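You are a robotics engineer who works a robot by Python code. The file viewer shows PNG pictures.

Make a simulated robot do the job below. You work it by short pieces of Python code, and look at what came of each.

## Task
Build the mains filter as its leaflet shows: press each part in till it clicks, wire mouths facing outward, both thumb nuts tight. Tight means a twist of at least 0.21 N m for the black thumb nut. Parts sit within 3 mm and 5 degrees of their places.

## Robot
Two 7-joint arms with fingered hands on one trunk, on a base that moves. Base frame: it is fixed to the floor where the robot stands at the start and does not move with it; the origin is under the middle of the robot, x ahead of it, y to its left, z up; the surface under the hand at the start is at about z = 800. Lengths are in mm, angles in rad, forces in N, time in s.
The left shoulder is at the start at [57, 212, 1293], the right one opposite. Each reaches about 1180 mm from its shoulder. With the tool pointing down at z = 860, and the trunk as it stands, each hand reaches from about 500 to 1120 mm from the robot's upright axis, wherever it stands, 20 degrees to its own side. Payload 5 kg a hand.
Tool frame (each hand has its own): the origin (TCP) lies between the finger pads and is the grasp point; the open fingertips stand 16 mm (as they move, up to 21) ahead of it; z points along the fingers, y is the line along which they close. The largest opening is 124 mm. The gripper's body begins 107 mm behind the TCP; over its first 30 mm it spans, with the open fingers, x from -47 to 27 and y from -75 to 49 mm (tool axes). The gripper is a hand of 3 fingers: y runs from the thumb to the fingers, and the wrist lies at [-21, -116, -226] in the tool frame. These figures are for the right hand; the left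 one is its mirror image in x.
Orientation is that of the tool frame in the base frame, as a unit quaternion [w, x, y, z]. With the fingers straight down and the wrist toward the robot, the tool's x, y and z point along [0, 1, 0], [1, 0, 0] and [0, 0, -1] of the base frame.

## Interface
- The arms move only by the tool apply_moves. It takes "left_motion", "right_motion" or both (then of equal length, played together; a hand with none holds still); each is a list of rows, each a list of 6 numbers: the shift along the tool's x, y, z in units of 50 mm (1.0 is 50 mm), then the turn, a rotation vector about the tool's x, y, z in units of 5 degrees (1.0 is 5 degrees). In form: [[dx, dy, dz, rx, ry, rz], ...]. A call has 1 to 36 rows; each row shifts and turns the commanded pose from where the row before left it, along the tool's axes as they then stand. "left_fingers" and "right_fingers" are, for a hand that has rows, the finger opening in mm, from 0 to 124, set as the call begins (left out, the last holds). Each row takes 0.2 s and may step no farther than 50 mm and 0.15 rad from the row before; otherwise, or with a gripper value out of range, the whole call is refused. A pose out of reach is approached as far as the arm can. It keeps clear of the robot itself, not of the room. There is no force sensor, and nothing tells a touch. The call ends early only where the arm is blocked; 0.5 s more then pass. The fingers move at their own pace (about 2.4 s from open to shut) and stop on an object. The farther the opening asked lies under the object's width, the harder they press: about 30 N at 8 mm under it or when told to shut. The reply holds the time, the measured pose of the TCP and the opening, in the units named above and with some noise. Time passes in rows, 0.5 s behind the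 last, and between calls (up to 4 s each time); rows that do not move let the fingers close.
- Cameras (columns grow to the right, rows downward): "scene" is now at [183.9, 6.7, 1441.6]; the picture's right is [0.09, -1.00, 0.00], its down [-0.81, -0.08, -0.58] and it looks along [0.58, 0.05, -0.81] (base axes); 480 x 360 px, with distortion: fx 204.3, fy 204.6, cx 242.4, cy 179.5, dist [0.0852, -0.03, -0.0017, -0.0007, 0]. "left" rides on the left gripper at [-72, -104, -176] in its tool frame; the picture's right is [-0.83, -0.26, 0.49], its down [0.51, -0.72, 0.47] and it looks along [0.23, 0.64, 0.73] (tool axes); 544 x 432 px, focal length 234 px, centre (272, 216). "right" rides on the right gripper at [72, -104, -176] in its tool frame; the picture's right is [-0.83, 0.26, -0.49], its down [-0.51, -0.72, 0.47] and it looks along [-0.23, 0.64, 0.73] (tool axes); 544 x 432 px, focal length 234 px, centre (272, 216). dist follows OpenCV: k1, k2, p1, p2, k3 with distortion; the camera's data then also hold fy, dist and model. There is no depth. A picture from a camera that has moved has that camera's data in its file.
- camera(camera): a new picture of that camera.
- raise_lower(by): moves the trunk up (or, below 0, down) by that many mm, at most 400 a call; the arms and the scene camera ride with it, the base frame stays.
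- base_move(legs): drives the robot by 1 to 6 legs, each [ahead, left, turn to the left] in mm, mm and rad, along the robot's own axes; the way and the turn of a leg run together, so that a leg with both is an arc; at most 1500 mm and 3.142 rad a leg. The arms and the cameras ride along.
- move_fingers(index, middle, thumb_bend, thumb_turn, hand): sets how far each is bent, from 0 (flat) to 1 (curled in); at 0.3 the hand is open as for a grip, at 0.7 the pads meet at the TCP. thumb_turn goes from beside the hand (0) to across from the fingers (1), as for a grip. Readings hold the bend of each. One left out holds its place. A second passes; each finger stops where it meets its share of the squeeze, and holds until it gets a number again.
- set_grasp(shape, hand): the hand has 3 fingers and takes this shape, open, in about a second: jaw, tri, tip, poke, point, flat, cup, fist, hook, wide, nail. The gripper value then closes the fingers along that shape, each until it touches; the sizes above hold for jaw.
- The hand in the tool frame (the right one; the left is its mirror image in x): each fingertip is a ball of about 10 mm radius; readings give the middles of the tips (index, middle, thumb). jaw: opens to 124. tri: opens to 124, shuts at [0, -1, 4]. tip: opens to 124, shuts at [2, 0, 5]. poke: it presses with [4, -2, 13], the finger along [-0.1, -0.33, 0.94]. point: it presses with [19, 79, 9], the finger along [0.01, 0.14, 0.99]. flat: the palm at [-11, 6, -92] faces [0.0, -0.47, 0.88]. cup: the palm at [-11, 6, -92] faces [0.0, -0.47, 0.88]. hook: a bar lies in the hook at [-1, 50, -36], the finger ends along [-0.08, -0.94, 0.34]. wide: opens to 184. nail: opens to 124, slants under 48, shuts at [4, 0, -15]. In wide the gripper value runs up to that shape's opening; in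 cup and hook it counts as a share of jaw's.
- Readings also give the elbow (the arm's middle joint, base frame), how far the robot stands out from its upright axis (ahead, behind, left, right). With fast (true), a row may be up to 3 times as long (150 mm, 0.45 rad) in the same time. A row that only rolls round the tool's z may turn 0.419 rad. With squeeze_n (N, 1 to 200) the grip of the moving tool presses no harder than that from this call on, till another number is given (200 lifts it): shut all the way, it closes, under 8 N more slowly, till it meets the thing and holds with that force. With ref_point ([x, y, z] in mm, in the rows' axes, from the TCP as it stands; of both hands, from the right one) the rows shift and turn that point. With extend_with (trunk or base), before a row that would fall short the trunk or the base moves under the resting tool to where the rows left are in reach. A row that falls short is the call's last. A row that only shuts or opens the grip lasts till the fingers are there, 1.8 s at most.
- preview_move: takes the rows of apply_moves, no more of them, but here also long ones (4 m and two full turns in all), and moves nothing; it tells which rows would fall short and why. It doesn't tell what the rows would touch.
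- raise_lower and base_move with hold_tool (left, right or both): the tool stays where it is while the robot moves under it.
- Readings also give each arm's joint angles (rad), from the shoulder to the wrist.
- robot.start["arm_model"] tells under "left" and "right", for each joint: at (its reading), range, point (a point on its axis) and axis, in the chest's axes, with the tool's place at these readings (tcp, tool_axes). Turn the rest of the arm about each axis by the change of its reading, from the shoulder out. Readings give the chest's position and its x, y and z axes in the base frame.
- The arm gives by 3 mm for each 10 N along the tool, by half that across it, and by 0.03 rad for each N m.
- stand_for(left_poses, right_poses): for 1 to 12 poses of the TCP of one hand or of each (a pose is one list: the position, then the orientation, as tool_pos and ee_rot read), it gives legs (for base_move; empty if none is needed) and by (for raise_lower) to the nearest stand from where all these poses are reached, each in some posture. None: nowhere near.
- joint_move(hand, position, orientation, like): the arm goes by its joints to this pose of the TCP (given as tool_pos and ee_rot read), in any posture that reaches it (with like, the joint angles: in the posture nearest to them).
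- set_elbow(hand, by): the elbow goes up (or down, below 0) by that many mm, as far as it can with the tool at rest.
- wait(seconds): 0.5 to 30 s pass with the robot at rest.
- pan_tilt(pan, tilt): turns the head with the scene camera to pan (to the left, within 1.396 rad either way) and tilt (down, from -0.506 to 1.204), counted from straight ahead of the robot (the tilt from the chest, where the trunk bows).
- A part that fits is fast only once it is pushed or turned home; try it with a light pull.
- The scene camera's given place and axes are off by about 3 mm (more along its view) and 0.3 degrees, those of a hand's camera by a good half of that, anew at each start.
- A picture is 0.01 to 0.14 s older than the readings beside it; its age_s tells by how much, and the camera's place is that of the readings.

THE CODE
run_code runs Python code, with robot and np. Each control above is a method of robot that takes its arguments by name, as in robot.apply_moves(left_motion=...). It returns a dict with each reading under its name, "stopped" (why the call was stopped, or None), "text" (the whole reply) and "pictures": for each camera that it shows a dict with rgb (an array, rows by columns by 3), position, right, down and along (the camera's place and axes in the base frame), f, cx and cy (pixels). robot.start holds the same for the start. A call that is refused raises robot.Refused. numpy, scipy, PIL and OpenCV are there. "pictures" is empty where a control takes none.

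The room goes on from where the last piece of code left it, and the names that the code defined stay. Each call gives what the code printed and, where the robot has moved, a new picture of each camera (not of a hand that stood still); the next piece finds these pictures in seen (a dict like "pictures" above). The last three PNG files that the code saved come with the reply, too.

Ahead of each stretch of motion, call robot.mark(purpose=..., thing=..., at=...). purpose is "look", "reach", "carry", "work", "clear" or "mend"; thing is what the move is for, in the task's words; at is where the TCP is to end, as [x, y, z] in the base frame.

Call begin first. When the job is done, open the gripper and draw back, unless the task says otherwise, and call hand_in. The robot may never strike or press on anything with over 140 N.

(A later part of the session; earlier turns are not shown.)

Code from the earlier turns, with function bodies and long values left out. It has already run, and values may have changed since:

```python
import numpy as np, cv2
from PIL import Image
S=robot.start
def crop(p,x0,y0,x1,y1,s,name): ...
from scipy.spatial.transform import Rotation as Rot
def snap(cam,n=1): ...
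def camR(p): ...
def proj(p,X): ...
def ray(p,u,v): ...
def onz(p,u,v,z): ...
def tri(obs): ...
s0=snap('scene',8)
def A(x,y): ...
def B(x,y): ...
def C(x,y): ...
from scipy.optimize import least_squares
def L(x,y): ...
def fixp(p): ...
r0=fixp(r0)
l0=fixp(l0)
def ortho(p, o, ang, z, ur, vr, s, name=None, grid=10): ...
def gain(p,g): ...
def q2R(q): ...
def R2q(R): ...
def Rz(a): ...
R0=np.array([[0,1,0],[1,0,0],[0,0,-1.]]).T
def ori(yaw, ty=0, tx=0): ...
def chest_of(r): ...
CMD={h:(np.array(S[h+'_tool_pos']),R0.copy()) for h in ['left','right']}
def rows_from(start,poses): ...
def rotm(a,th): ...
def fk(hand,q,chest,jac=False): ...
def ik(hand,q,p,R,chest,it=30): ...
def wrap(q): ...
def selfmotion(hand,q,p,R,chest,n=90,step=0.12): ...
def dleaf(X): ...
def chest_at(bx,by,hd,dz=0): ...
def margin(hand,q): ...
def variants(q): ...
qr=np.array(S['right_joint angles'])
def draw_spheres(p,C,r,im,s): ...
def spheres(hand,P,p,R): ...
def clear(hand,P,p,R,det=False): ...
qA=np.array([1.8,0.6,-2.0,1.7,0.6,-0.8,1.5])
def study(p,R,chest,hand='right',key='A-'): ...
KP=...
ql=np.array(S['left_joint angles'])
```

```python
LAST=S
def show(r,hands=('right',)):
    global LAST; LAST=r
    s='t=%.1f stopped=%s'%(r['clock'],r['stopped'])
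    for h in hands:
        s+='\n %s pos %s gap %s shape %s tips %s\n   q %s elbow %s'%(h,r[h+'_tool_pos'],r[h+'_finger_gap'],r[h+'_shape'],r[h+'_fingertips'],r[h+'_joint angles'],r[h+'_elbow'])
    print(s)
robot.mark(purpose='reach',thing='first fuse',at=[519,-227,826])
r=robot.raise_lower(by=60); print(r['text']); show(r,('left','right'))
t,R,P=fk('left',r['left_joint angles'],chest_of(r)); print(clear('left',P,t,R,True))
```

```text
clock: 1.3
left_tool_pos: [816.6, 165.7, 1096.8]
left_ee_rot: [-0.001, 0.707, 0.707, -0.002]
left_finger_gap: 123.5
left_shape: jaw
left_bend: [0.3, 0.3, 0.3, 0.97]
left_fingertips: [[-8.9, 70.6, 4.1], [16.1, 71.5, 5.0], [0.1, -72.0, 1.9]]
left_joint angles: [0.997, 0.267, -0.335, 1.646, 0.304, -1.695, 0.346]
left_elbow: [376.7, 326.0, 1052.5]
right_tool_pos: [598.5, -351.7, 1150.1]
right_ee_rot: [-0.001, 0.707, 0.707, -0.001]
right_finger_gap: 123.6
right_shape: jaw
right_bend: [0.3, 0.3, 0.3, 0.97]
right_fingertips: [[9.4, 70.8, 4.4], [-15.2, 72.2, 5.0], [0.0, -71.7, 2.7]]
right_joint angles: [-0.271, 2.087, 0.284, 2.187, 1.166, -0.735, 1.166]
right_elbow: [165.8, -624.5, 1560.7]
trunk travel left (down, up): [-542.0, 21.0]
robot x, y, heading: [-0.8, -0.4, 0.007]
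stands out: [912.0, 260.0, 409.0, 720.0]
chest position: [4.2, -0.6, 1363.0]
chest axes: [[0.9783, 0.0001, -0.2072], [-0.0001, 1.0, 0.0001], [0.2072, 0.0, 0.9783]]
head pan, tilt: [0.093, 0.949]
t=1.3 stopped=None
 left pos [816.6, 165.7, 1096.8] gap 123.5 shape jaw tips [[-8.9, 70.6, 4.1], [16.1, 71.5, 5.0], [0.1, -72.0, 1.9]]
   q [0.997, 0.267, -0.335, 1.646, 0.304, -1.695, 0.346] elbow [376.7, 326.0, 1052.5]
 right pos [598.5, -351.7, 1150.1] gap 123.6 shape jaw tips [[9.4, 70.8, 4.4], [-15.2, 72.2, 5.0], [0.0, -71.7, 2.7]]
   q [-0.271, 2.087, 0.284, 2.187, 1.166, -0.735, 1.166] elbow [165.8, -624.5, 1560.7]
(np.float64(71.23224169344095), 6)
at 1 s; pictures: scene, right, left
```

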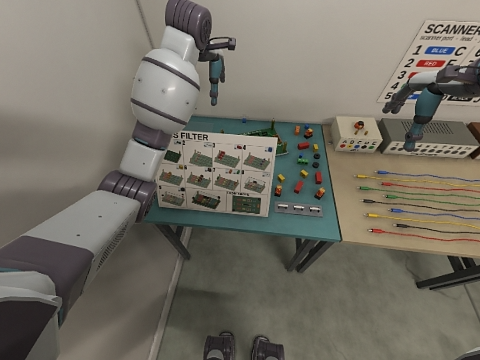

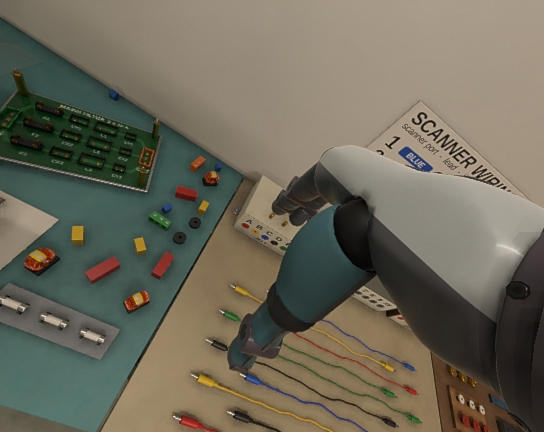

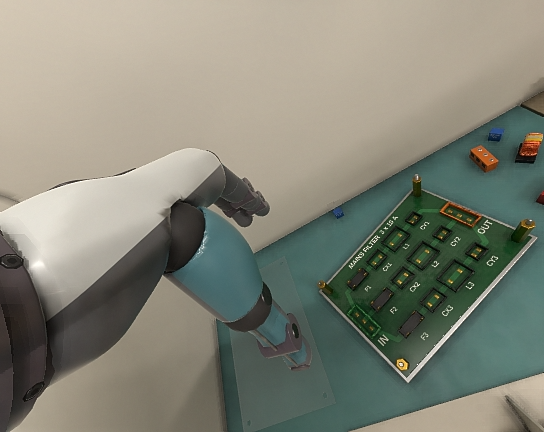

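```python
_snap=snap
def snap(cam,n=4): return fixp(_snap(cam,n))
s1=snap('scene'); r1=snap('right'); l1=snap('left')
ch=chest_of(r); ql=np.array(r['left_joint angles'])
o=[]
for f in np.linspace(0,1,6):
    cst=chest_at(155*f,-195*f,12*f,0); t,R,P=fk('left',ql,cst); o.append(round(clear('left',P,t,R)))
print(o,t)
if min(o)>25:
    al=Rz(-6)@np.array([155,-195,0])
    r=robot.base_move(legs=[[float(al[0]),float(al[1]),float(np.radians(12))]]); print(r['text']); LAST=r
```

```text
[71, 64, 59, 57, 53, 46] [ 918.7  135.2 1097.1]
clock: 3.9
left_tool_pos: [916.9, 139.6, 1102.1]
left_ee_rot: [0.001, 0.629, 0.777, 0.001]
left_finger_gap: 123.5
left_shape: jaw
left_bend: [0.3, 0.3, 0.3, 0.97]
left_fingertips: [[-8.9, 70.6, 4.1], [16.1, 71.5, 5.0], [0.1, -72.0, 1.9]]
left_joint angles: [1.0, 0.269, -0.333, 1.648, 0.304, -1.696, 0.346]
left_elbow: [456.7, 204.0, 1055.7]
right_tool_pos: [811.1, -411.6, 1152.6]
right_ee_rot: [0.001, 0.629, 0.777, 0.0]
right_finger_gap: 123.6
right_shape: jaw
right_bend: [0.3, 0.3, 0.3, 0.97]
right_fingertips: [[9.4, 70.8, 4.4], [-15.2, 72.2, 5.0], [0.0, -71.7, 2.7]]
right_joint angles: [-0.267, 2.086, 0.284, 2.189, 1.164, -0.735, 1.168]
right_elbow: [444.3, -766.6, 1560.3]
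trunk travel left (down, up): [-542.0, 21.0]
robot x, y, heading: [154.4, -193.5, 0.21]
stands out: [910.0, 260.0, 411.0, 718.0]
chest position: [156.7, -191.5, 1363.4]
chest axes: [[0.9577, 0.2032, -0.2037], [-0.2078, 0.9782, -0.0013], [0.199, 0.0435, 0.979]]
head pan, tilt: [0.093, 0.949]
at 4 s; pictures: scene, right, left
```

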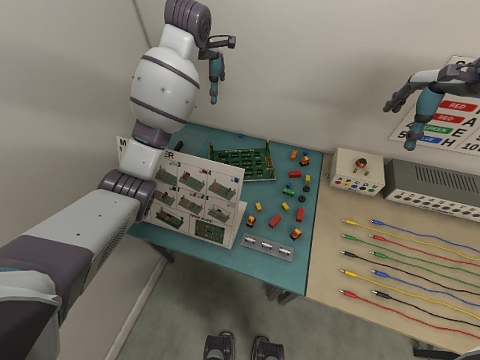

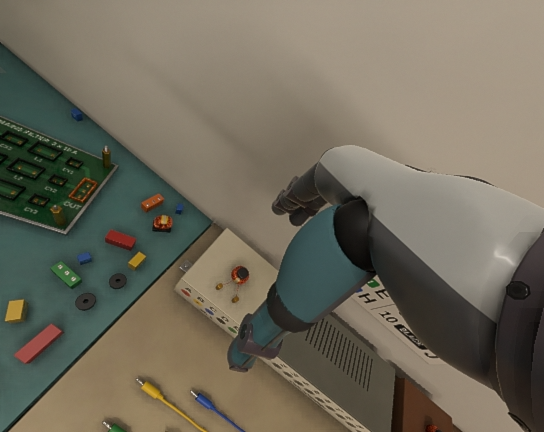

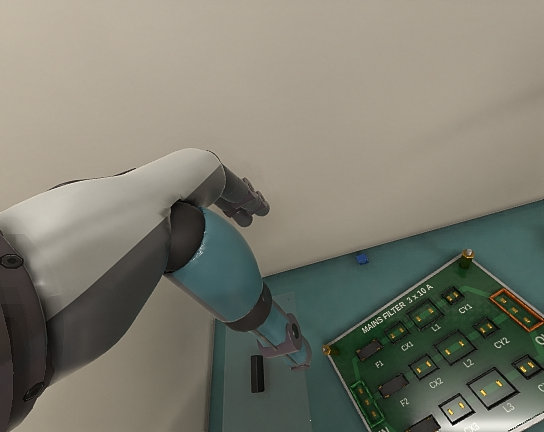

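```python
s2=snap('scene'); r2=snap('right'); l2=snap('left')
ch=chest_of(r); ql=np.array(r['left_joint angles']); qr=np.array(r['right_joint angles'])
def sim(hand,q,poses,chest):
    out=[]
    for p,R in poses:
        q,ok=ik(hand,q,p,R,chest); t,Rt,P=fk(hand,q,chest); out.append((clear(hand,P,p,R,True),margin(hand,q),q.copy(),P[3],ok))
    return out
def line(a,b,n):
    w=Rot.from_matrix(a[1].T@b[1]).as_rotvec()
    return [(np.array(a[0])+(np.array(b[0])-np.array(a[0]))*f,a[1]@Rot.from_rotvec(w*f).as_matrix()) for f in np.linspace(0,1,n+1)[1:]]
def pose_of(r,h): return np.array(r[h+'_tool_pos']),q2R(r[h+'_ee_rot'])
for tgt in [((820,310,1120),ori(-20)),((800,300,1120),ori(-15,15)),((800,320,1120),ori(-10,20))]:
    o=sim('left',ql,line(pose_of(r,'left'),tgt,6),ch); print([round(a[0][0]) for a in o],o[-1][2].round(2),o[-1][3])
    R=tgt[1]; pc=dict(l2); pc['position']=np.array(tgt[0])+R@[-72,-104,-176]; pc['right']=R@[-.83,-.26,.49]; pc['down']=R@[.51,-.72,.47]; pc['along']=R@[.23,.64,.73]
    print(pc['position'],proj(pc,[(881,200,815),(704,131,815),(985,-73,815),(809,-135,815)]).tolist())
for p in [(550,-170,910),(519,-168,870),(519,-227,850),(519,-227,826)]:
    v=study(p,ori(0),ch); print(p,len(v))
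    for a in v[::3]: print('   ',round(a[0]),a[1].round(2).tolist(),a[2])
```

```text
[57, 64, 68, 74, 74, 45] [ 0.9  0.6 -0.1  1.6  0.9 -1.7 -0.3] [ 369.2  326.1 1076.4]
[ 697.6  277.9 1296. ] [[366.3482464841776, 253.87972718179657], [491.38535193623005, 292.61161990369425], [410.8570491171247, 142.1353140744359], [524.192970513292, 145.5580995035388]]
[58, 63, 68, 76, 77, 57] [ 0.8  0.6 -0.2  1.9  0.7 -1.6 -0.2] [ 335.5  340.9 1066.7]
[ 669.8  215.7 1271.4] [[394.5162347831236, 227.1437326517527], [544.2043543044795, 265.09155077356644], [450.0529047817134, 89.27953101121739], [613.6643924872421, 66.7935356875565]]
[58, 64, 69, 77, 71, 49] [ 0.8  0.7 -0.2  1.9  0.6 -1.6 -0.2] [ 329.2  348.8 1071.2]
[ 675.4  212.1 1260.8] [[421.2655286216867, 208.6132175045589], [598.2934445892085, 252.7219665754604], [497.36320044028275, 48.20828076288856], [726.8944170703382, 4.000470098286797]]
(550, -170, 910) 23
    85 [1.53, 0.62, -2.05, 2.47, 0.42, -1.75, 2.18] [ 655.1 -559.8 1243.9]
    85 [1.83, 0.43, -2.35, 2.47, 0.54, -1.59, 2.49] [ 693.2 -472.6 1359.4]
    -63 [-0.16, -0.25, -0.36, 2.47, -0.56, -1.53, 0.19] [  62.6 -294.7  917.5]
    -95 [0.01, 0.1, -0.53, 2.47, -0.44, -1.73, 0.55] [ 162.6 -435.9  885.1]
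    -73 [0.22, 0.38, -0.74, 2.47, -0.27, -1.86, 0.92] [ 285.5 -540.9  907.5]
    -13 [0.5, 0.59, -1.02, 2.47, -0.07, -1.92, 1.27] [ 404.2 -600.1  967.3]
    66 [0.82, 0.69, -1.34, 2.47, 0.11, -1.91, 1.59] [ 505.1 -619.5 1046.3]
    85 [1.17, 0.71, -1.69, 2.47, 0.27, -1.86, 1.88] [ 587.5 -607.  1136.3]
(519, -168, 870) 23
    84 [1.42, 0.58, -2.09, 2.45, 0.31, -1.79, 2.22] [ 646.3 -544.9 1199.3]
    84 [1.09, 0.68, -1.76, 2.45, 0.16, -1.86, 1.91] [ 571.3 -599.2 1105.1]
    45 [0.74, 0.68, -1.41, 2.45, -0.01, -1.88, 1.61] [ 479.3 -620.1 1025. ]
    -23 [0.41, 0.59, -1.08, 2.45, -0.18, -1.86, 1.3] [ 369.3 -608.9  957.3]
    -71 [0.12, 0.4, -0.79, 2.45, -0.35, -1.76, 0.96] [ 241.3 -557.   908.7]
    -83 [-0.11, 0.12, -0.56, 2.45, -0.5, -1.6, 0.61] [ 110.9 -456.2  896.5]
    -45 [-0.29, -0.23, -0.39, 2.45, -0.58, -1.39, 0.25] [  10.  -316.   935.4]
    84 [1.73, 0.36, -2.39, 2.45, 0.47, -1.65, 2.57] [ 694.9 -442.5 1312.6]
(519, -227, 850) 24
    117 [1.4, 0.73, -2.16, 2.48, 0.18, -1.71, 2.18] [ 616.1 -615.4 1203.5]
    115 [1.06, 0.84, -1.8, 2.48, 0.06, -1.74, 1.89] [ 538.  -667.3 1126.2]
    80 [0.69, 0.85, -1.41, 2.48, -0.04, -1.75, 1.63] [ 451.7 -688.5 1059.6]
    18 [0.34, 0.76, -1.04, 2.48, -0.15, -1.72, 1.36] [ 350.6 -681.4  998. ]
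    -36 [0.04, 0.56, -0.72, 2.48, -0.27, -1.65, 1.03] [ 229.4 -634.1  944.1]
    -65 [-0.17, 0.27, -0.47, 2.48, -0.37, -1.53, 0.67] [ 103.5 -532.5  915.1]
    -51 [-0.31, -0.09, -0.28, 2.48, -0.42, -1.37, 0.29] [   7.8 -384.7  929.4]
    117 [1.73, 0.47, -2.52, 2.48, 0.31, -1.61, 2.57] [ 685.7 -497.2 1309. ]
(519, -227, 826) 24
    94 [1.36, 0.73, -2.17, 2.44, 0.14, -1.68, 2.18] [ 611.  -614.6 1190.1]
    93 [1.02, 0.84, -1.8, 2.44, 0.03, -1.71, 1.9] [ 530.3 -667.8 1116.5]
    70 [0.66, 0.85, -1.42, 2.44, -0.08, -1.7, 1.64] [ 441.8 -689.7 1053.4]
    15 [0.31, 0.76, -1.04, 2.44, -0.18, -1.66, 1.36] [ 339.  -683.1  995.4]
    -35 [0.01, 0.56, -0.71, 2.44, -0.29, -1.59, 1.04] [ 216.5 -635.8  945. ]
    -61 [-0.2, 0.26, -0.45, 2.44, -0.38, -1.46, 0.68] [  91.1 -533.5  918.8]
    -46 [-0.33, -0.1, -0.26, 2.44, -0.42, -1.3, 0.3] [  -1.4 -385.5  934. ]
    93 [1.68, 0.46, -2.53, 2.44, 0.28, -1.6, 2.57] [ 683.2 -496.5 1288.7]
at 4 s; pictures: none, as the robot has not moved
```

```python
def rowsplit(start,way,vmax=42.,wmax=0.13,rollmax=0.13,blend=True):
    # way: list of (p,R); smooth path with rounded corners and eased ends
    nodes=[(np.array(start[0],float),start[1])]+[(np.array(p,float),R) for p,R in way]
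    cost=[]
    for a,b in zip(nodes[:-1],nodes[1:]):
        w=Rot.from_matrix(a[1].T@b[1]).as_rotvec()
        cost.append(max(np.linalg.norm(b[0]-a[0])/vmax,np.linalg.norm(w)/wmax,1e-6))
    T=np.r_[0,np.cumsum(cost)]; tot=T[-1]
    n=max(1,int(np.ceil(tot+(1.0 if tot>1.5 else 0))))
    sp=np.ones(n)
    if n>=3: sp[0]=.55; sp[-1]=.45
    s=np.cumsum(sp)/sp.sum()*tot; out=[]
    for t in s:
        i=min(np.searchsorted(T,t,'right')-1,len(cost)-1); f=(t-T[i])/cost[i]; a,b=nodes[i],nodes[i+1]
        w=Rot.from_matrix(a[1].T@b[1]).as_rotvec()
        out.append((a[0]+(b[0]-a[0])*f,a[1]@Rot.from_rotvec(w*f).as_matrix()))
    return out
def play(hand,poses,fingers=None,**kw):
    global LAST
    for i in range(0,len(poses),36):
        rows=rows_from(CMD[hand],poses[i:i+36]); a={hand+'_motion':rows}
        if fingers is not None and i==0: a[hand+'_fingers']=float(fingers)
        r=robot.apply_moves(**a,**kw); LAST=r
        CMD[hand]=(np.array(poses[i:i+36][-1][0],float),poses[i:i+36][-1][1])
        if r['stopped']: print('STOPPED',r['stopped']); break
    return r
def err(r,h='right'):
    p,R=pose_of(r,h); return (p-CMD[h][0]).round(2).tolist(),np.degrees(Rot.from_matrix(R@CMD[h][1].T).as_rotvec()).round(2).tolist()
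CMD['left']=pose_of(r,'left'); CMD['right']=pose_of(r,'right')
pH=np.array([540,-165,900.]); RH=ori(0,0,8)
qH,ok=ik('right',[1.5,0.65,-2.0,2.4,0.4,-1.7,2.1],pH,RH,ch); print(qH.round(2).tolist(),ok)
for f in np.linspace(0,1,9):
    q=qr+(qH-qr)*f; t,R,P=fk('right',q,ch); print(t,P[3],round(clear('right',P,t,R)))
robot.mark(purpose='clear',thing='left hand away from the board',at=[815,300,1120])
r=play('left',rowsplit(CMD['left'],[((815,300,1120),ori(-15))])); show(r,('left',)); print(err(r,'left'),r['chest position'])
t,R,P=fk('left',r['left_joint angles'],chest_of(r)); print(clear('left',P,t,R,True))
```

```text
[1.48, 0.66, -1.95, 2.44, 0.54, -1.67, 2.1] True
[ 811.8 -412.6 1153.7] [ 444.  -767.2 1562.2] 165
[ 779.3 -501.9 1105.5] [ 386.4 -820.5 1504.4] 194
[ 735.9 -525.  1038.2] [ 354.3 -850.4 1424.8] 234
[ 694.8 -487.4  971.5] [ 353.5 -854.8 1337.8] 255
[ 658.1 -408.7  922.7] [ 383.9 -834.  1258.9] 208
[ 621.8 -315.9  897.7] [ 439.4 -790.8 1201.7] 184
[ 584.7 -234.5  891.3] [ 509.7 -729.8 1176.1] 128
[ 553.1 -182.   893.8] [ 582.3 -656.7 1186.2] 108
[ 540. -165.  900.] [ 644.4 -577.2 1230.8] 80
t=5.6 stopped=None
 left pos [817.0, 298.9, 1121.9] gap 123.7 shape jaw tips [[-8.9, 70.6, 4.1], [16.1, 71.5, 5.0], [0.1, -72.0, 1.9]]
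   q [0.906, 0.548, -0.089, 1.686, 0.841, -1.686, -0.206] elbow [367.3, 316.9, 1067.9]
([2.0, -1.1, 1.9], [-0.41, -0.03, 0.05]) [157.1, -194.2, 1362.8]
(np.float64(60.03706233979324), 6)
at 6 s; pictures: scene, left
```

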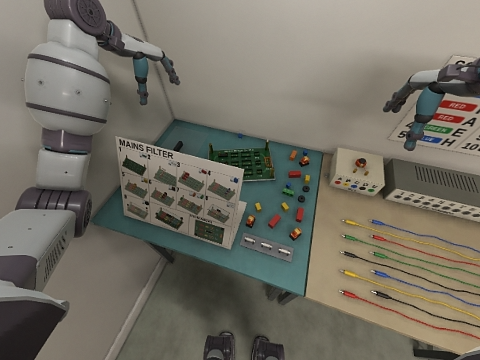

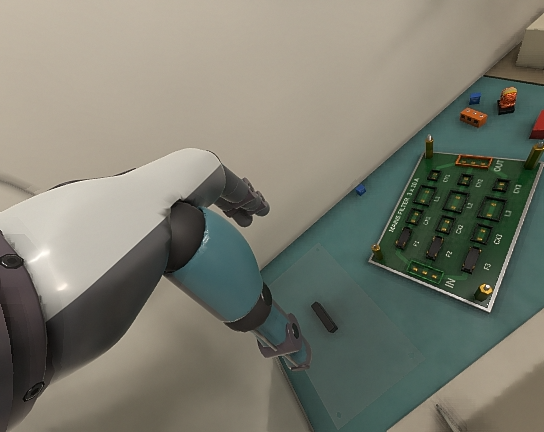

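```python
s3=snap('scene'); l3=snap('left')
pH=np.array([545,-165,910.]); RH=ori(0,0,8)
robot.mark(purpose='reach',thing='first fuse',at=[519,-168,824])
r=robot.set_grasp(shape='tip',hand='right'); show(r)
r=robot.joint_move(hand='right',position=pH.tolist(),orientation=R2q(RH),like=qH.tolist()); CMD['right']=(pH,RH); show(r); print(err(r),r['chest position'],r['right_bend'])
```

```text
t=6.5 stopped=None
 right pos [813.2, -415.8, 1152.0] gap 116.7 shape tip tips [[-0.2, 71.2, 3.1], [-13.4, -2.4, -51.6], [0.0, -71.7, 2.7]]
   q [-0.267, 2.086, 0.283, 2.189, 1.164, -0.735, 1.168] elbow [442.3, -770.2, 1560.5]
t=12.7 stopped=None
 right pos [546.3, -165.3, 911.6] gap 116.7 shape tip tips [[-0.2, 71.2, 3.1], [-12.2, -3.6, -56.7], [0.0, -71.7, 2.7]]
   q [1.424, 0.686, -1.864, 2.449, 0.541, -1.702, 2.039] elbow [633.2, -591.0, 1214.2]
([1.3, -0.3, 1.6], [0.24, 0.03, -0.1]) [158.4, -193.0, 1362.9] [0.31, 0.93, 0.3, 0.97]
at 13 s; pictures: scene, right
```

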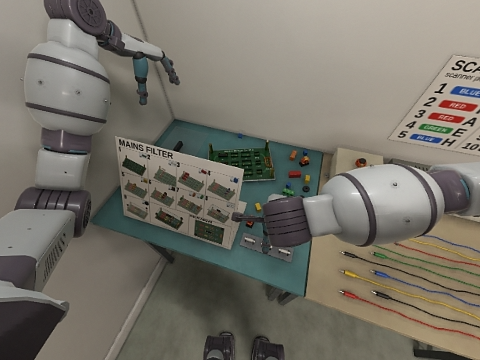

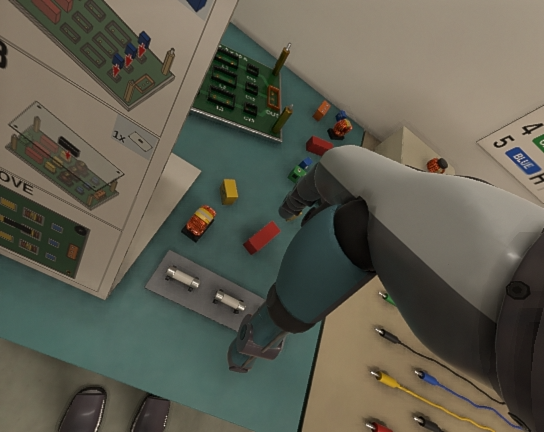

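```python
for i in range(4):
    p=robot.camera(camera='right')['pictures']['right']; print(p['position'],p['along'].round(4).tolist(),p['age_s'])
r4=snap('right'); s4=snap('scene'); l4=snap('left'); print(l3['position'],l4['position'])
crop(gain(r4,.8),0,0,240,300,4.5,'a.png'); crop(gain(r4,.8),140,240,290,340,9,'b.png'); crop(s3,110,130,255,255,9,'c.png')
```

```text
[ 466.6  -93.6 1097.9] [0.5333, -0.2289, -0.8144] 0.045
[ 466.6  -93.6 1097.9] [0.5333, -0.2289, -0.8144] 0.028
[ 466.6  -93.6 1097.9] [0.5333, -0.2289, -0.8144] 0.035
[ 466.6  -93.6 1097.9] [0.5333, -0.2289, -0.8144] 0.027
[ 697.8  256.2 1298.3] [ 696.5  253.9 1299.5]
at 17 s; pictures: a.png, b.png, c.png
```

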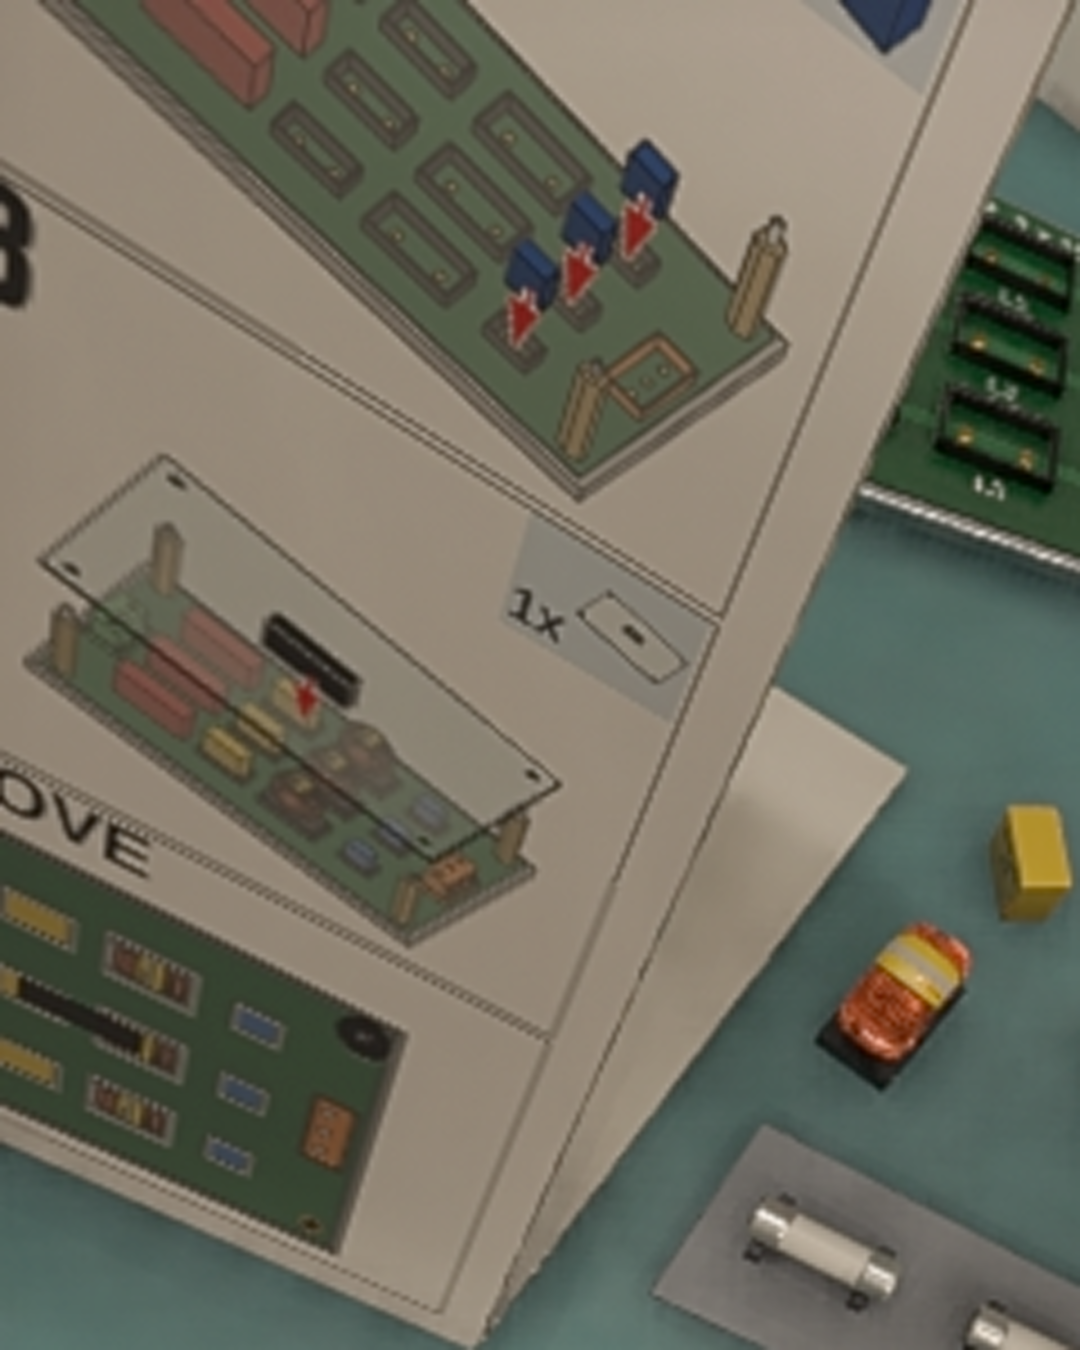

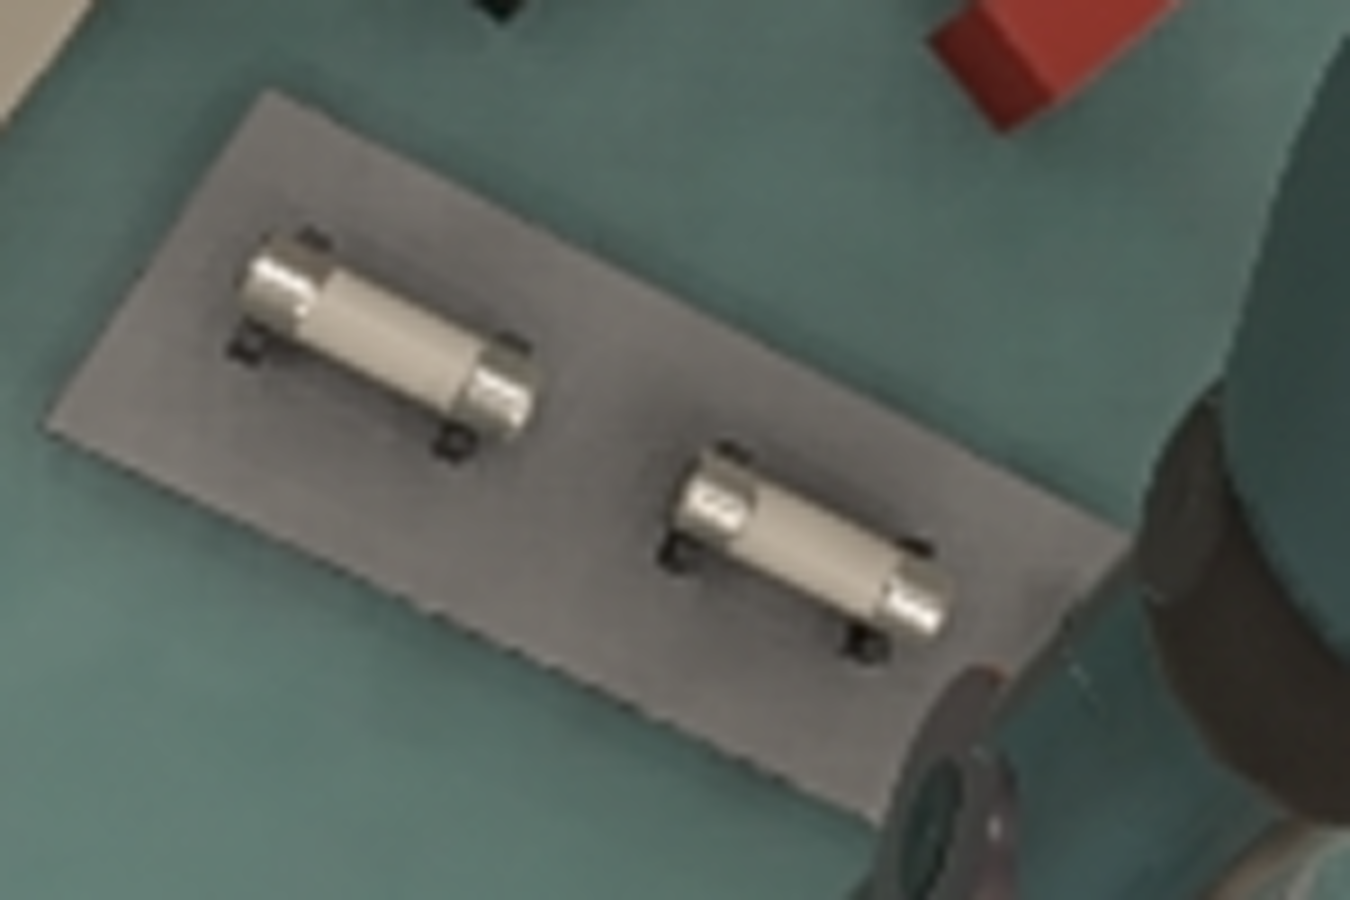

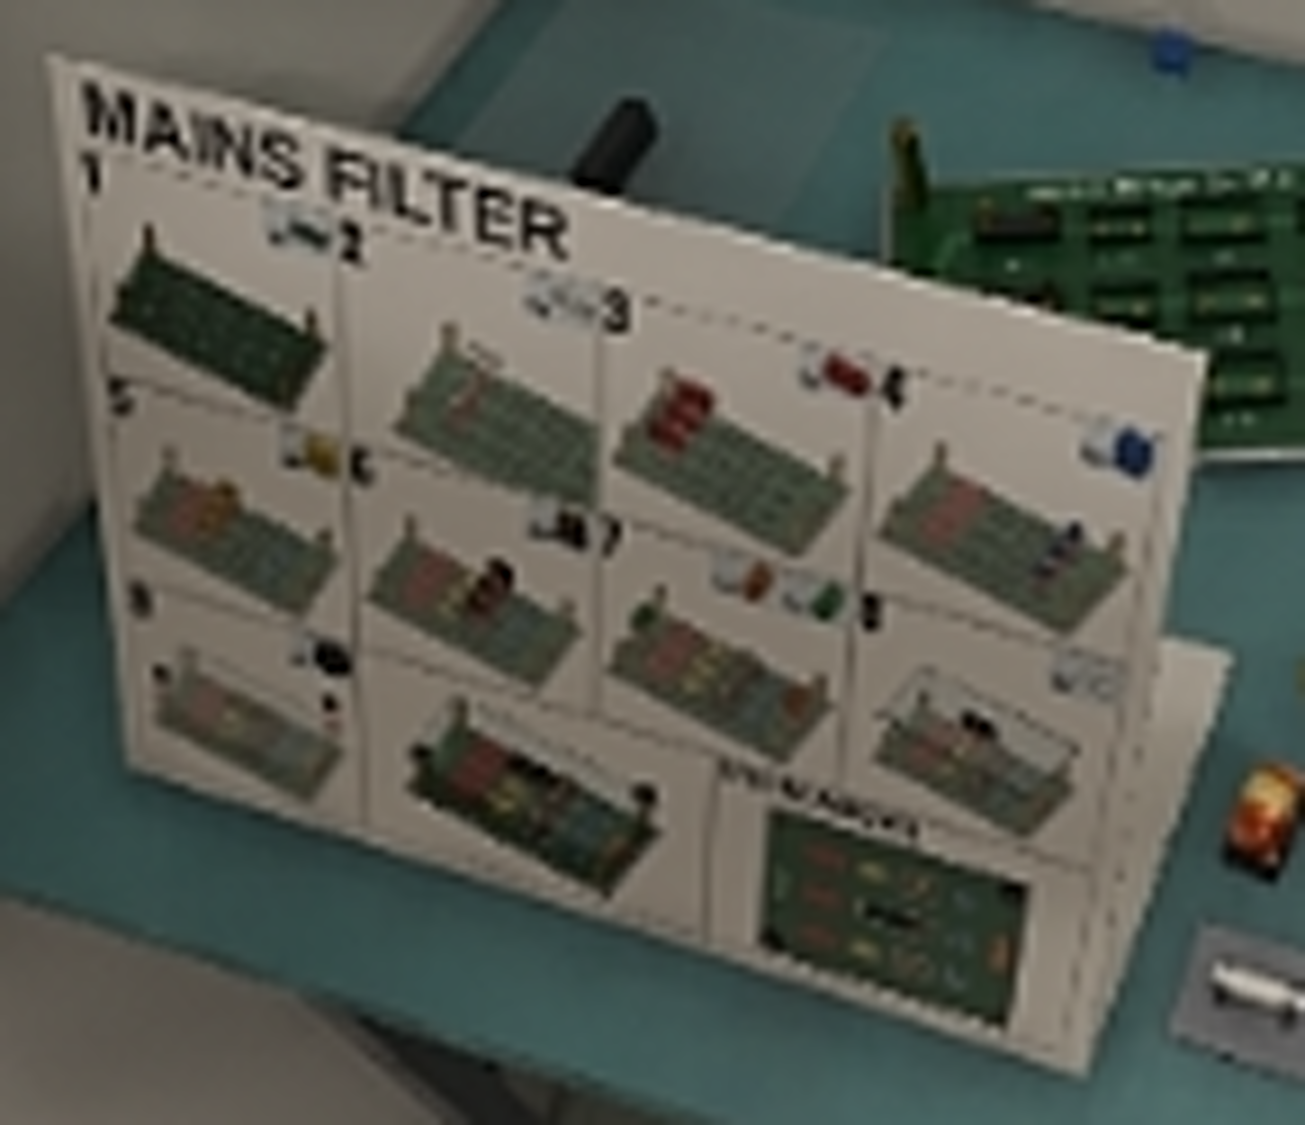

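```python
def patch(p,X,half=24,s=10,g=0.8,draw=None):
    u,v=proj(p,X)[0]; x0=int(round(u))-half; y0=int(round(v))-half
    M=np.array([[1/s,0,x0+.5/s-.5],[0,1/s,y0+.5/s-.5]])
    im=cv2.warpAffine(gain(p,g)['rgb'],M,(2*half*s,2*half*s),flags=cv2.INTER_CUBIC|cv2.WARP_INVERSE_MAP)
    if draw:
        for pts,col in draw:
            uv=(proj(p,pts)-[x0,y0]+.5)*s-.5
            if len(uv)==1: cv2.drawMarker(im,tuple(int(a) for a in uv[0].round()),col,0,14,1)
            else: cv2.polylines(im,[(uv*16).round().astype(np.int32)],False,col,1,cv2.LINE_AA,4)
    cv2.putText(im,'%d,%d'%(x0,y0),(2,12),0,0.4,(255,255,255),1)
    return im
def sheet(ims,name='a.png',cols=3):
    while len(ims)%cols: ims=ims+[np.zeros_like(ims[0])]
    Image.fromarray(np.vstack([np.hstack(ims[i:i+cols]) for i in range(0,len(ims),cols)])).save(name)
def circ(c,ax,r,n=32):
    ax=np.array(ax,float); ax/=np.linalg.norm(ax); a=np.cross(ax,[0.01,0.02,1] if abs(ax[2])<.9 else [1,0,0]); a/=np.linalg.norm(a); b=np.cross(ax,a)
    th=np.linspace(0,2*np.pi,n+1); return np.array(c)+r*(np.outer(np.cos(th),a)+np.outer(np.sin(th),b))
def fusedraw(p,c,ax,r=5.15,col=(255,0,0)):
    c=np.array(c,float); ax=np.array(ax,float); n=np.cross(ax,c-p['position']); n/=np.linalg.norm(n)
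    return [(circ(c+ax*t,ax,r),col) for t in (-19,19)]+[(np.array([c-ax*19+n*r*s,c+ax*19+n*r*s]),col) for s in (-1,1)]+[(np.array([c]),col)]
def K9(x,y): return (140+(x+.5)/9-.5,240+(y+.5)/9-.5)
X,e=tri([(r4,*K9(815.5,548)),(r0,*B(184,1141))]); print(X,e)
for z in (818,820,822): print(onz(r4,*K9(815.5,548),z),onz(r4,*K9(389.5,339),z))
print('plate',tri([(r4,*K9(45,428)),(s0,*A(885,697))]),tri([(r4,*K9(272,88)),(s0,*A(889,627))]))
ax=[-0.012,-1,0]
sheet([patch(p,X,20,11,draw=fusedraw(p,X,ax)) for p in (r0,r1,r4)]+[patch(p,X,10,22,draw=fusedraw(p,X,ax)) for p in (s0,s1,s3)])
```

```text
[ 520.  -166.3  815.5] [array([ 0.1, -0.4]), array([-0.2,  0.3])]
[ 519.1 -165.7  818. ] [ 519.5 -105.7  818. ]
[ 518.7 -165.2  820. ] [ 519.1 -105.6  820. ]
[ 518.4 -164.7  822. ] [ 518.7 -105.5  822. ]
plate (array([494.2, -78.8, 815.8]), [array([1. , 1.5]), array([-0.5, -0.3])]) (array([538.3, -80.4, 818.1]), [array([1.2, 2.4]), array([-0.7, -0.6])])
at 17 s; pictures: a.png
```

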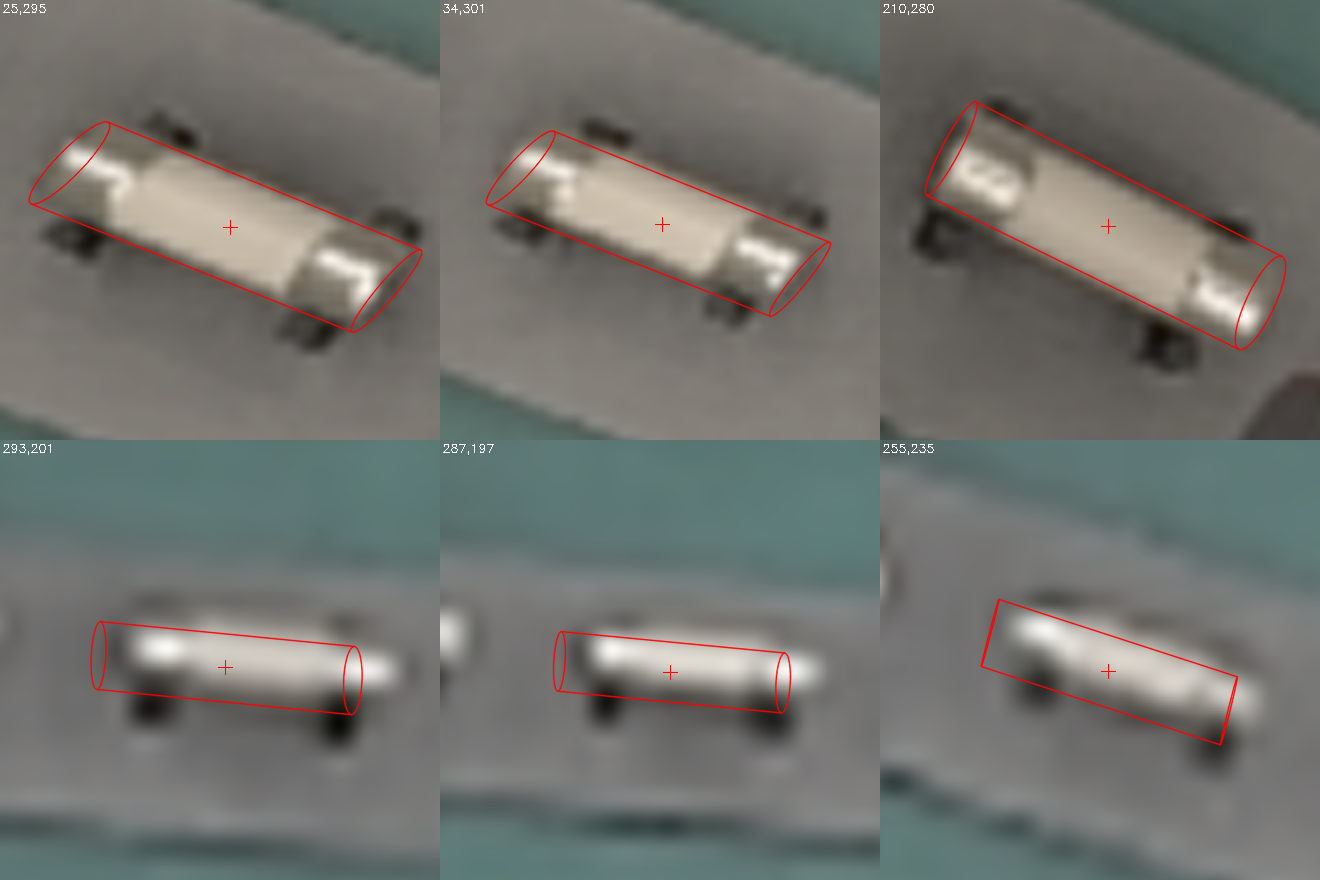

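```python
from scipy import ndimage as ndi
V=dict(r0=r0,r1=r1,r2=r2,r4=r4,l0=l0,l1=l1,l2=l2,l3=l3,l4=l4,s2=s2,s3=s3,s4=s4,s0=s0,s1=s1)
BO=np.array([843.,30.]); BA_=np.radians(-68.8); BZ=814.5
def b2w(u,v,h=0):
    e=np.array([np.cos(BA_),np.sin(BA_)]); return np.array([BO[0]+u*e[0]-v*e[1],BO[1]+u*e[1]+v*e[0],BZ+h])
def orth(p,u0,v0,hu,hv,s=3,h=0):
    U,Vv=np.meshgrid(u0+np.arange(-hu*s,hu*s+1)/s,v0-np.arange(-hv*s,hv*s+1)/s)
    X=b2w(U.ravel(),Vv.ravel(),np.full(U.size,h)).T
    m=proj(p,X).reshape(U.shape+(2,)).astype(np.float32)
    H,W=p['rgb'].shape[:2]; ok=(m[...,0].min()>1)&(m[...,1].min()>1)&(m[...,0].max()<W-2)&(m[...,1].max()<H-2)
    return cv2.remap(p['rgb'].astype(np.float32),m[...,0],m[...,1],cv2.INTER_CUBIC),ok
LAB={}
for i,v in enumerate((52,0,-52)):
    LAB['F%d'%(i+1)]=(-76,v-22,9,6); LAB['CX%d'%(i+1)]=(-24,v-22,11,6); LAB['L%d'%(i+1)]=(28,v-22,9,5); LAB['CY%d'%(i+1)]=(78,v-22,11,6)
LAB['IN']=(-124,-39,9,7); LAB['OUT']=(123,-39,14,7); LAB['MAINS']=(-52,79,20,6); LAB['FILT']=(-4,79,20,6); LAB['10A']=(48,79,20,6)
def white(im): 
    w=np.maximum(im[...,2],0); w=w-np.percentile(w,40); return ndi.gaussian_filter(np.maximum(w,0),2.0).astype(np.float32)
TPL={k:white(orth(l0,*a)[0]) for k,a in LAB.items()}
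def match_labels(p,rng=5,thr=0.72):
    out={}
    for k,(u,v,hu,hv) in LAB.items():
        im,ok=orth(p,u,v,hu+rng,hv+rng)
        if not ok: continue
        c=cv2.matchTemplate(white(im),TPL[k],cv2.TM_CCOEFF_NORMED); j,i=np.unravel_index(c.argmax(),c.shape)
        if c.max()<thr or min(i,j)<1 or i>c.shape[1]-2 or j>c.shape[0]-2: continue
        di=(c[j,i-1]-c[j,i+1])/(2*(c[j,i-1]-2*c[j,i]+c[j,i+1])); dj=(c[j-1,i]-c[j+1,i])/(2*(c[j-1,i]-2*c[j,i]+c[j+1,i]))
        du=(i+di)/3-rng; dv=-((j+dj)/3-rng)
        out[k]=(proj(p,b2w(u+du,v+dv))[0],du,dv,c.max())
    return out
OBS={}
for n,p in V.items():
    if n in('s0','s1'): continue
    m=match_labels(p); OBS[n]=m; a=np.array([x[1:] for x in m.values()])
    if len(a): print(n,len(a),np.median(a,0).round(2).tolist(),a.std(0).round(2).tolist())
Image.fromarray(np.clip(orth(l0,0,0,150,100,4)[0]*1.4,0,255).astype(np.uint8)).save('a.png')
```

```text
r0 12 [-0.07, -3.68, 0.85] [0.25, 0.19, 0.02]
r1 13 [-0.08, -2.04, 0.85] [0.26, 0.46, 0.03]
r4 2 [-0.62, -4.78, 0.81] [0.0, 0.01, 0.03]
l0 17 [0.0, -0.0, 1.0] [0.01, 0.01, 0.0]
l1 17 [1.45, -0.63, 0.95] [0.49, 0.41, 0.03]
l2 12 [-2.07, -2.23, 0.93] [0.06, 0.1, 0.05]
l3 17 [-1.28, -1.38, 0.89] [0.14, 0.15, 0.05]
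l4 17 [0.71, -1.92, 0.91] [0.28, 0.21, 0.05]
s2 1 [3.51, -2.32, 0.77] [0.0, 0.0, 0.0]
at 17 s; pictures: a.png
```

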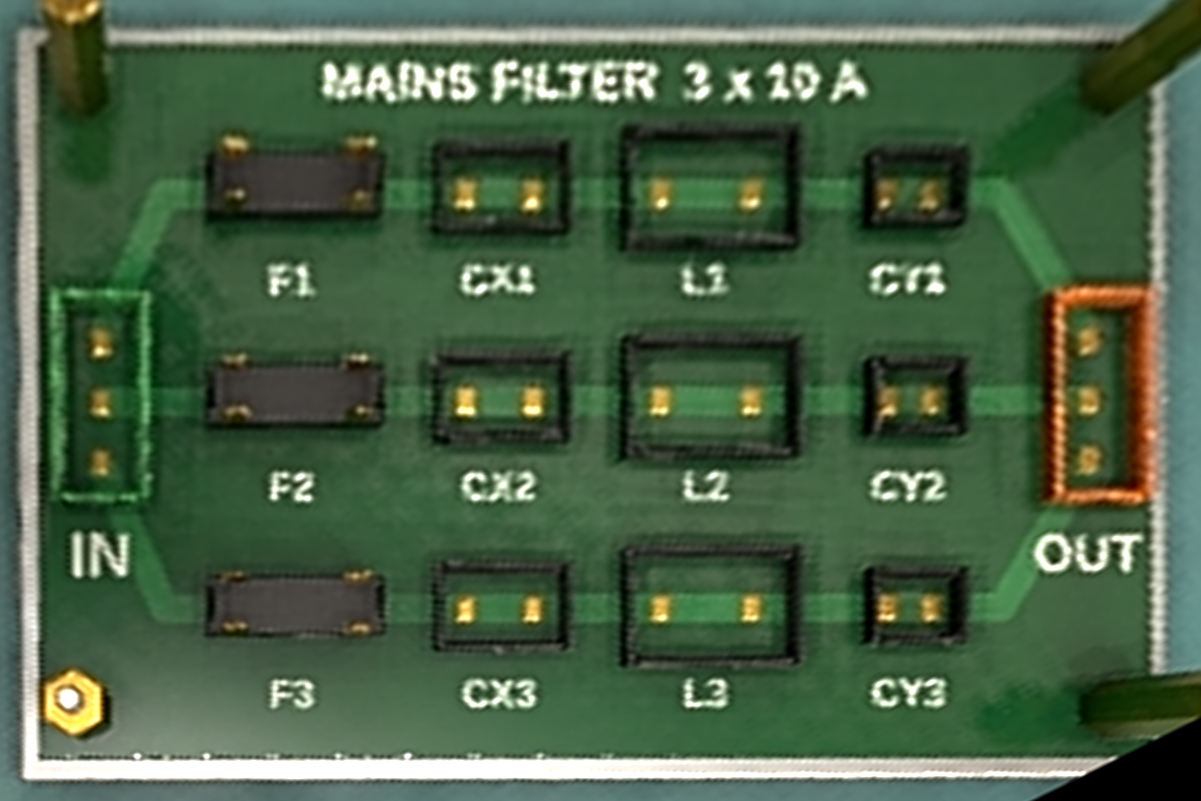

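```python
print(np.mean([OBS['l4'][k][0]-OBS['l3'][k][0] for k in OBS['l3']],0).round(2).tolist(), (proj(l4,b2w(0,0))-proj(l3,b2w(0,0))).round(2).tolist())
def corr(p,mount=np.zeros(6),shot=np.zeros(6)):
    # mount: camera axes, about the camera; shot: base axes, about the TCP (211 mm ahead)
    R=camR(p); q=dict(p)
    c=p['position']+R.T@mount[:3]; R2=(R.T@Rot.from_rotvec(mount[3:]*1e-3).as_matrix())
    tcp=p['position']+(R.T@np.array([0,44.5,211.6]) if 'dist' not in p else 0)
    Q=Rot.from_rotvec(shot[3:]*1e-3).as_matrix()
    q['position']=tcp+Q@(c-tcp)+shot[:3]; R2=Q@R2
    q['right'],q['down'],q['along']=R2[:,0],R2[:,1],R2[:,2]; return q
OBS['r4']=match_labels(r4,8,0.7); print(OBS['r4'].keys())
names=[n for n in OBS if len(OBS[n])>1 and n[0]!='s']; keys=list(LAB)
def unpack(x):
    m={'r':x[:6],'l':x[6:12]}; z=x[12]; sh=x[13:13+6*len(names)].reshape(-1,6); P=x[13+6*len(names):].reshape(-1,2); return m,z,sh,P
def res(x):
    m,z,sh,P=unpack(x); out=[]
    for i,n in enumerate(names):
        q=corr(V[n],m[n[0]],sh[i]); ks=list(OBS[n]); X=np.array([list(P[keys.index(k)])+[z] for k in ks])
        out.append(((proj(q,X)-np.array([OBS[n][k][0] for k in ks]))/0.12).ravel())
    out+= [x[:12]/np.tile([1.2,1.2,2,2,2,2],2),(sh/[.6,.6,.6,2,2,2]).ravel()]
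    return np.concatenate(out)
x0=np.r_[np.zeros(12),BZ,np.zeros(6*len(names)),np.array([b2w(*LAB[k][:2])[:2] for k in keys]).ravel()]
f=least_squares(res,x0,loss='soft_l1'); m,z,sh,P=unpack(f.x); sd=np.sqrt(np.diag(np.linalg.inv(f.jac.T@f.jac)))
print(m,z,sd[:13]); print(dict(zip(names,sh))); print(np.std(f.fun))
for a,b in [('CX1','CX3'),('L1','L3'),('CY1','CY3'),('F1','F3'),('F2','CY2')]:
    d=P[keys.index(a)]-P[keys.index(b)]; print(a,b,np.linalg.norm(d).round(2),np.degrees(np.arctan2(d[1],d[0])).round(2))
print(np.mean([P[keys.index(k)]-b2w(*LAB[k][:2])[:2] for k in keys],0))
```

```text
[0.82, -1.7] [[0.05, -0.85]]
dict_keys(['L1', 'CY1', 'L2', 'CY2', 'L3', 'CY3', 'OUT', '10A'])
{'r': array([ 0.7, -0.5,  0. , -1.8, -1.2, -0. ]), 'l': array([ 0.4,  1. , -1.1, -0.9,  0.5, -0.9])} 813.2097509581124 [1.2 1.2 1.5 1.7 1.6 1.4 1.1 1.2 1.5 1.6 1.6 1.6 1.8]
{'r0': array([-0.3, -0.1, -0. ,  0.6,  0.3, -0.7]), 'r1': array([-0. , -0. , -0.1, -0.6,  2.3,  0.3]), 'r4': array([0.7, 0.1, 0.2, 0.6, 0.2, 0.1]), 'l0': array([-1.2, -0. ,  0.4, -0.3,  0.9, -0.4]), 'l1': array([-0.3,  0.5, -2.3,  1.3,  1.4,  0.6]), 'l2': array([ 1. , -0.3,  0.2, -2.2, -2.6, -0.1]), 'l3': array([-0.2, -0.3,  0.3, -1.1, -0.5,  0.8]), 'l4': array([ 0.4,  0.3, -0.3,  1.5, -0.1, -0.4])}
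0.517294013463464
CX1 CX3 104.38 21.25
L1 L3 104.5 21.2
CY1 CY3 104.55 21.28
F1 F3 104.58 21.23
F2 CY2 154.85 111.23
[-2.8 -0.7]
at 17 s; pictures: none, as the robot has not moved
```

```python
LOG=[]
def look(n=3,hand='right'):
    p=snap(hand,n); p['cmd']=(CMD[hand][0].copy(),CMD[hand][1].copy()); LOG.append(p); return p
r4['cmd']=(pH.copy(),RH.copy()); LOG.append(r4)
TC=np.array([72,-104,-176.])
RCT=(R0.T@camR(r0).T)  # first guess of camera axes in tool axes
RCT=q2R(S['right_ee_rot']).T@camR(r0).T; print(RCT.round(4).tolist(), q2R(S['right_ee_rot']).T@(r0['position']-S['right_tool_pos']))
r=play('right',rowsplit(CMD['right'],[((519.3,-165.7,846),ori(-0.4))],vmax=9),fingers=26); show(r); print(err(r))
```

```text
[[-0.829, -0.5083, -0.233], [0.2629, -0.7221, 0.6398], [-0.4935, 0.4692, 0.7323]] [  72.  -103.7 -176.7]
t=21.4 stopped=None
 right pos [520.8, -166.2, 846.1] gap 25.7 shape tip tips [[3.2, 14.0, 3.4], [-12.7, -4.1, -57.6], [1.1, -19.1, 1.3]]
   q [1.316, 0.6, -2.028, 2.405, 0.241, -1.796, 2.152] elbow [626.2, -560.1, 1159.6]
([1.5, -0.5, 0.1], [-0.0, -0.16, -0.09])
at 21 s; pictures: scene, right
```

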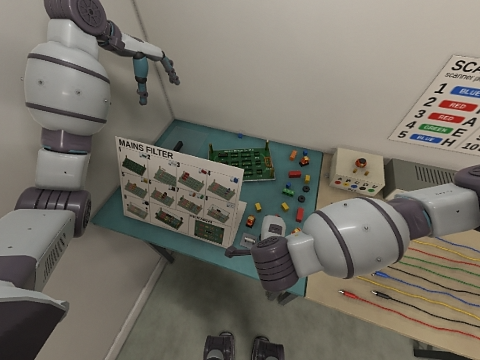

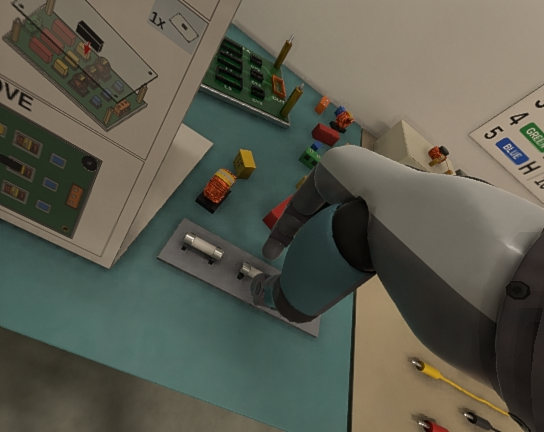

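```python
r5=look(4); l5=snap('left')
def camcmd(p,pose=None):
    t,R=p['cmd'] if pose is None else pose; q=dict(p); q['position']=t+R@TC; M=R@RCT; q['right'],q['down'],q['along']=M[:,0],M[:,1],M[:,2]; return q
def tool_of(p):
    R=camR(p).T@RCT.T; return p['position']-R@TC,R
t,R=tool_of(r5); print(t,np.degrees(Rot.from_matrix(R@CMD['right'][1].T).as_rotvec()).round(2).tolist())
def tipdraw(p,tips,col=(0,255,255)):
    t,R=tool_of(p); out=[]
    for a in tips:
        c=t+R@np.array(a); out+= [(circ(c,c-p['position'],10),col),(np.array([c]),col)]
    return out
F=np.array([519.3,-165.7,818.5]); FL=np.array([519.5,-105.7,818.5]); ax=[-0.007,-1,0]
tp=[LAST['right_fingertips'][0],LAST['right_fingertips'][2]]
sheet([patch(r5,t,50,7,.6),patch(r5,t,50,7,.6,draw=tipdraw(r5,tp)+fusedraw(r5,F,ax)),patch(r5,FL,35,10,.8,draw=fusedraw(r5,FL,ax)),patch(camcmd(r5),FL,35,10,.8,draw=fusedraw(r5,FL,ax))],cols=2)
print(robot.preview_move(right_motion=[[0,0,0,0,0,0]])['text'])
```

```text
[ 520.1 -165.   844.9] [0.22, -0.16, 0.04]
every row is in reach
right fingertips at the last pose, as now bent (base frame): [[533.0, -163.0, 843.0], [515.0, -179.0, 904.0], [500.0, -165.0, 844.0]]
at 21 s; pictures: scene, a.png
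```

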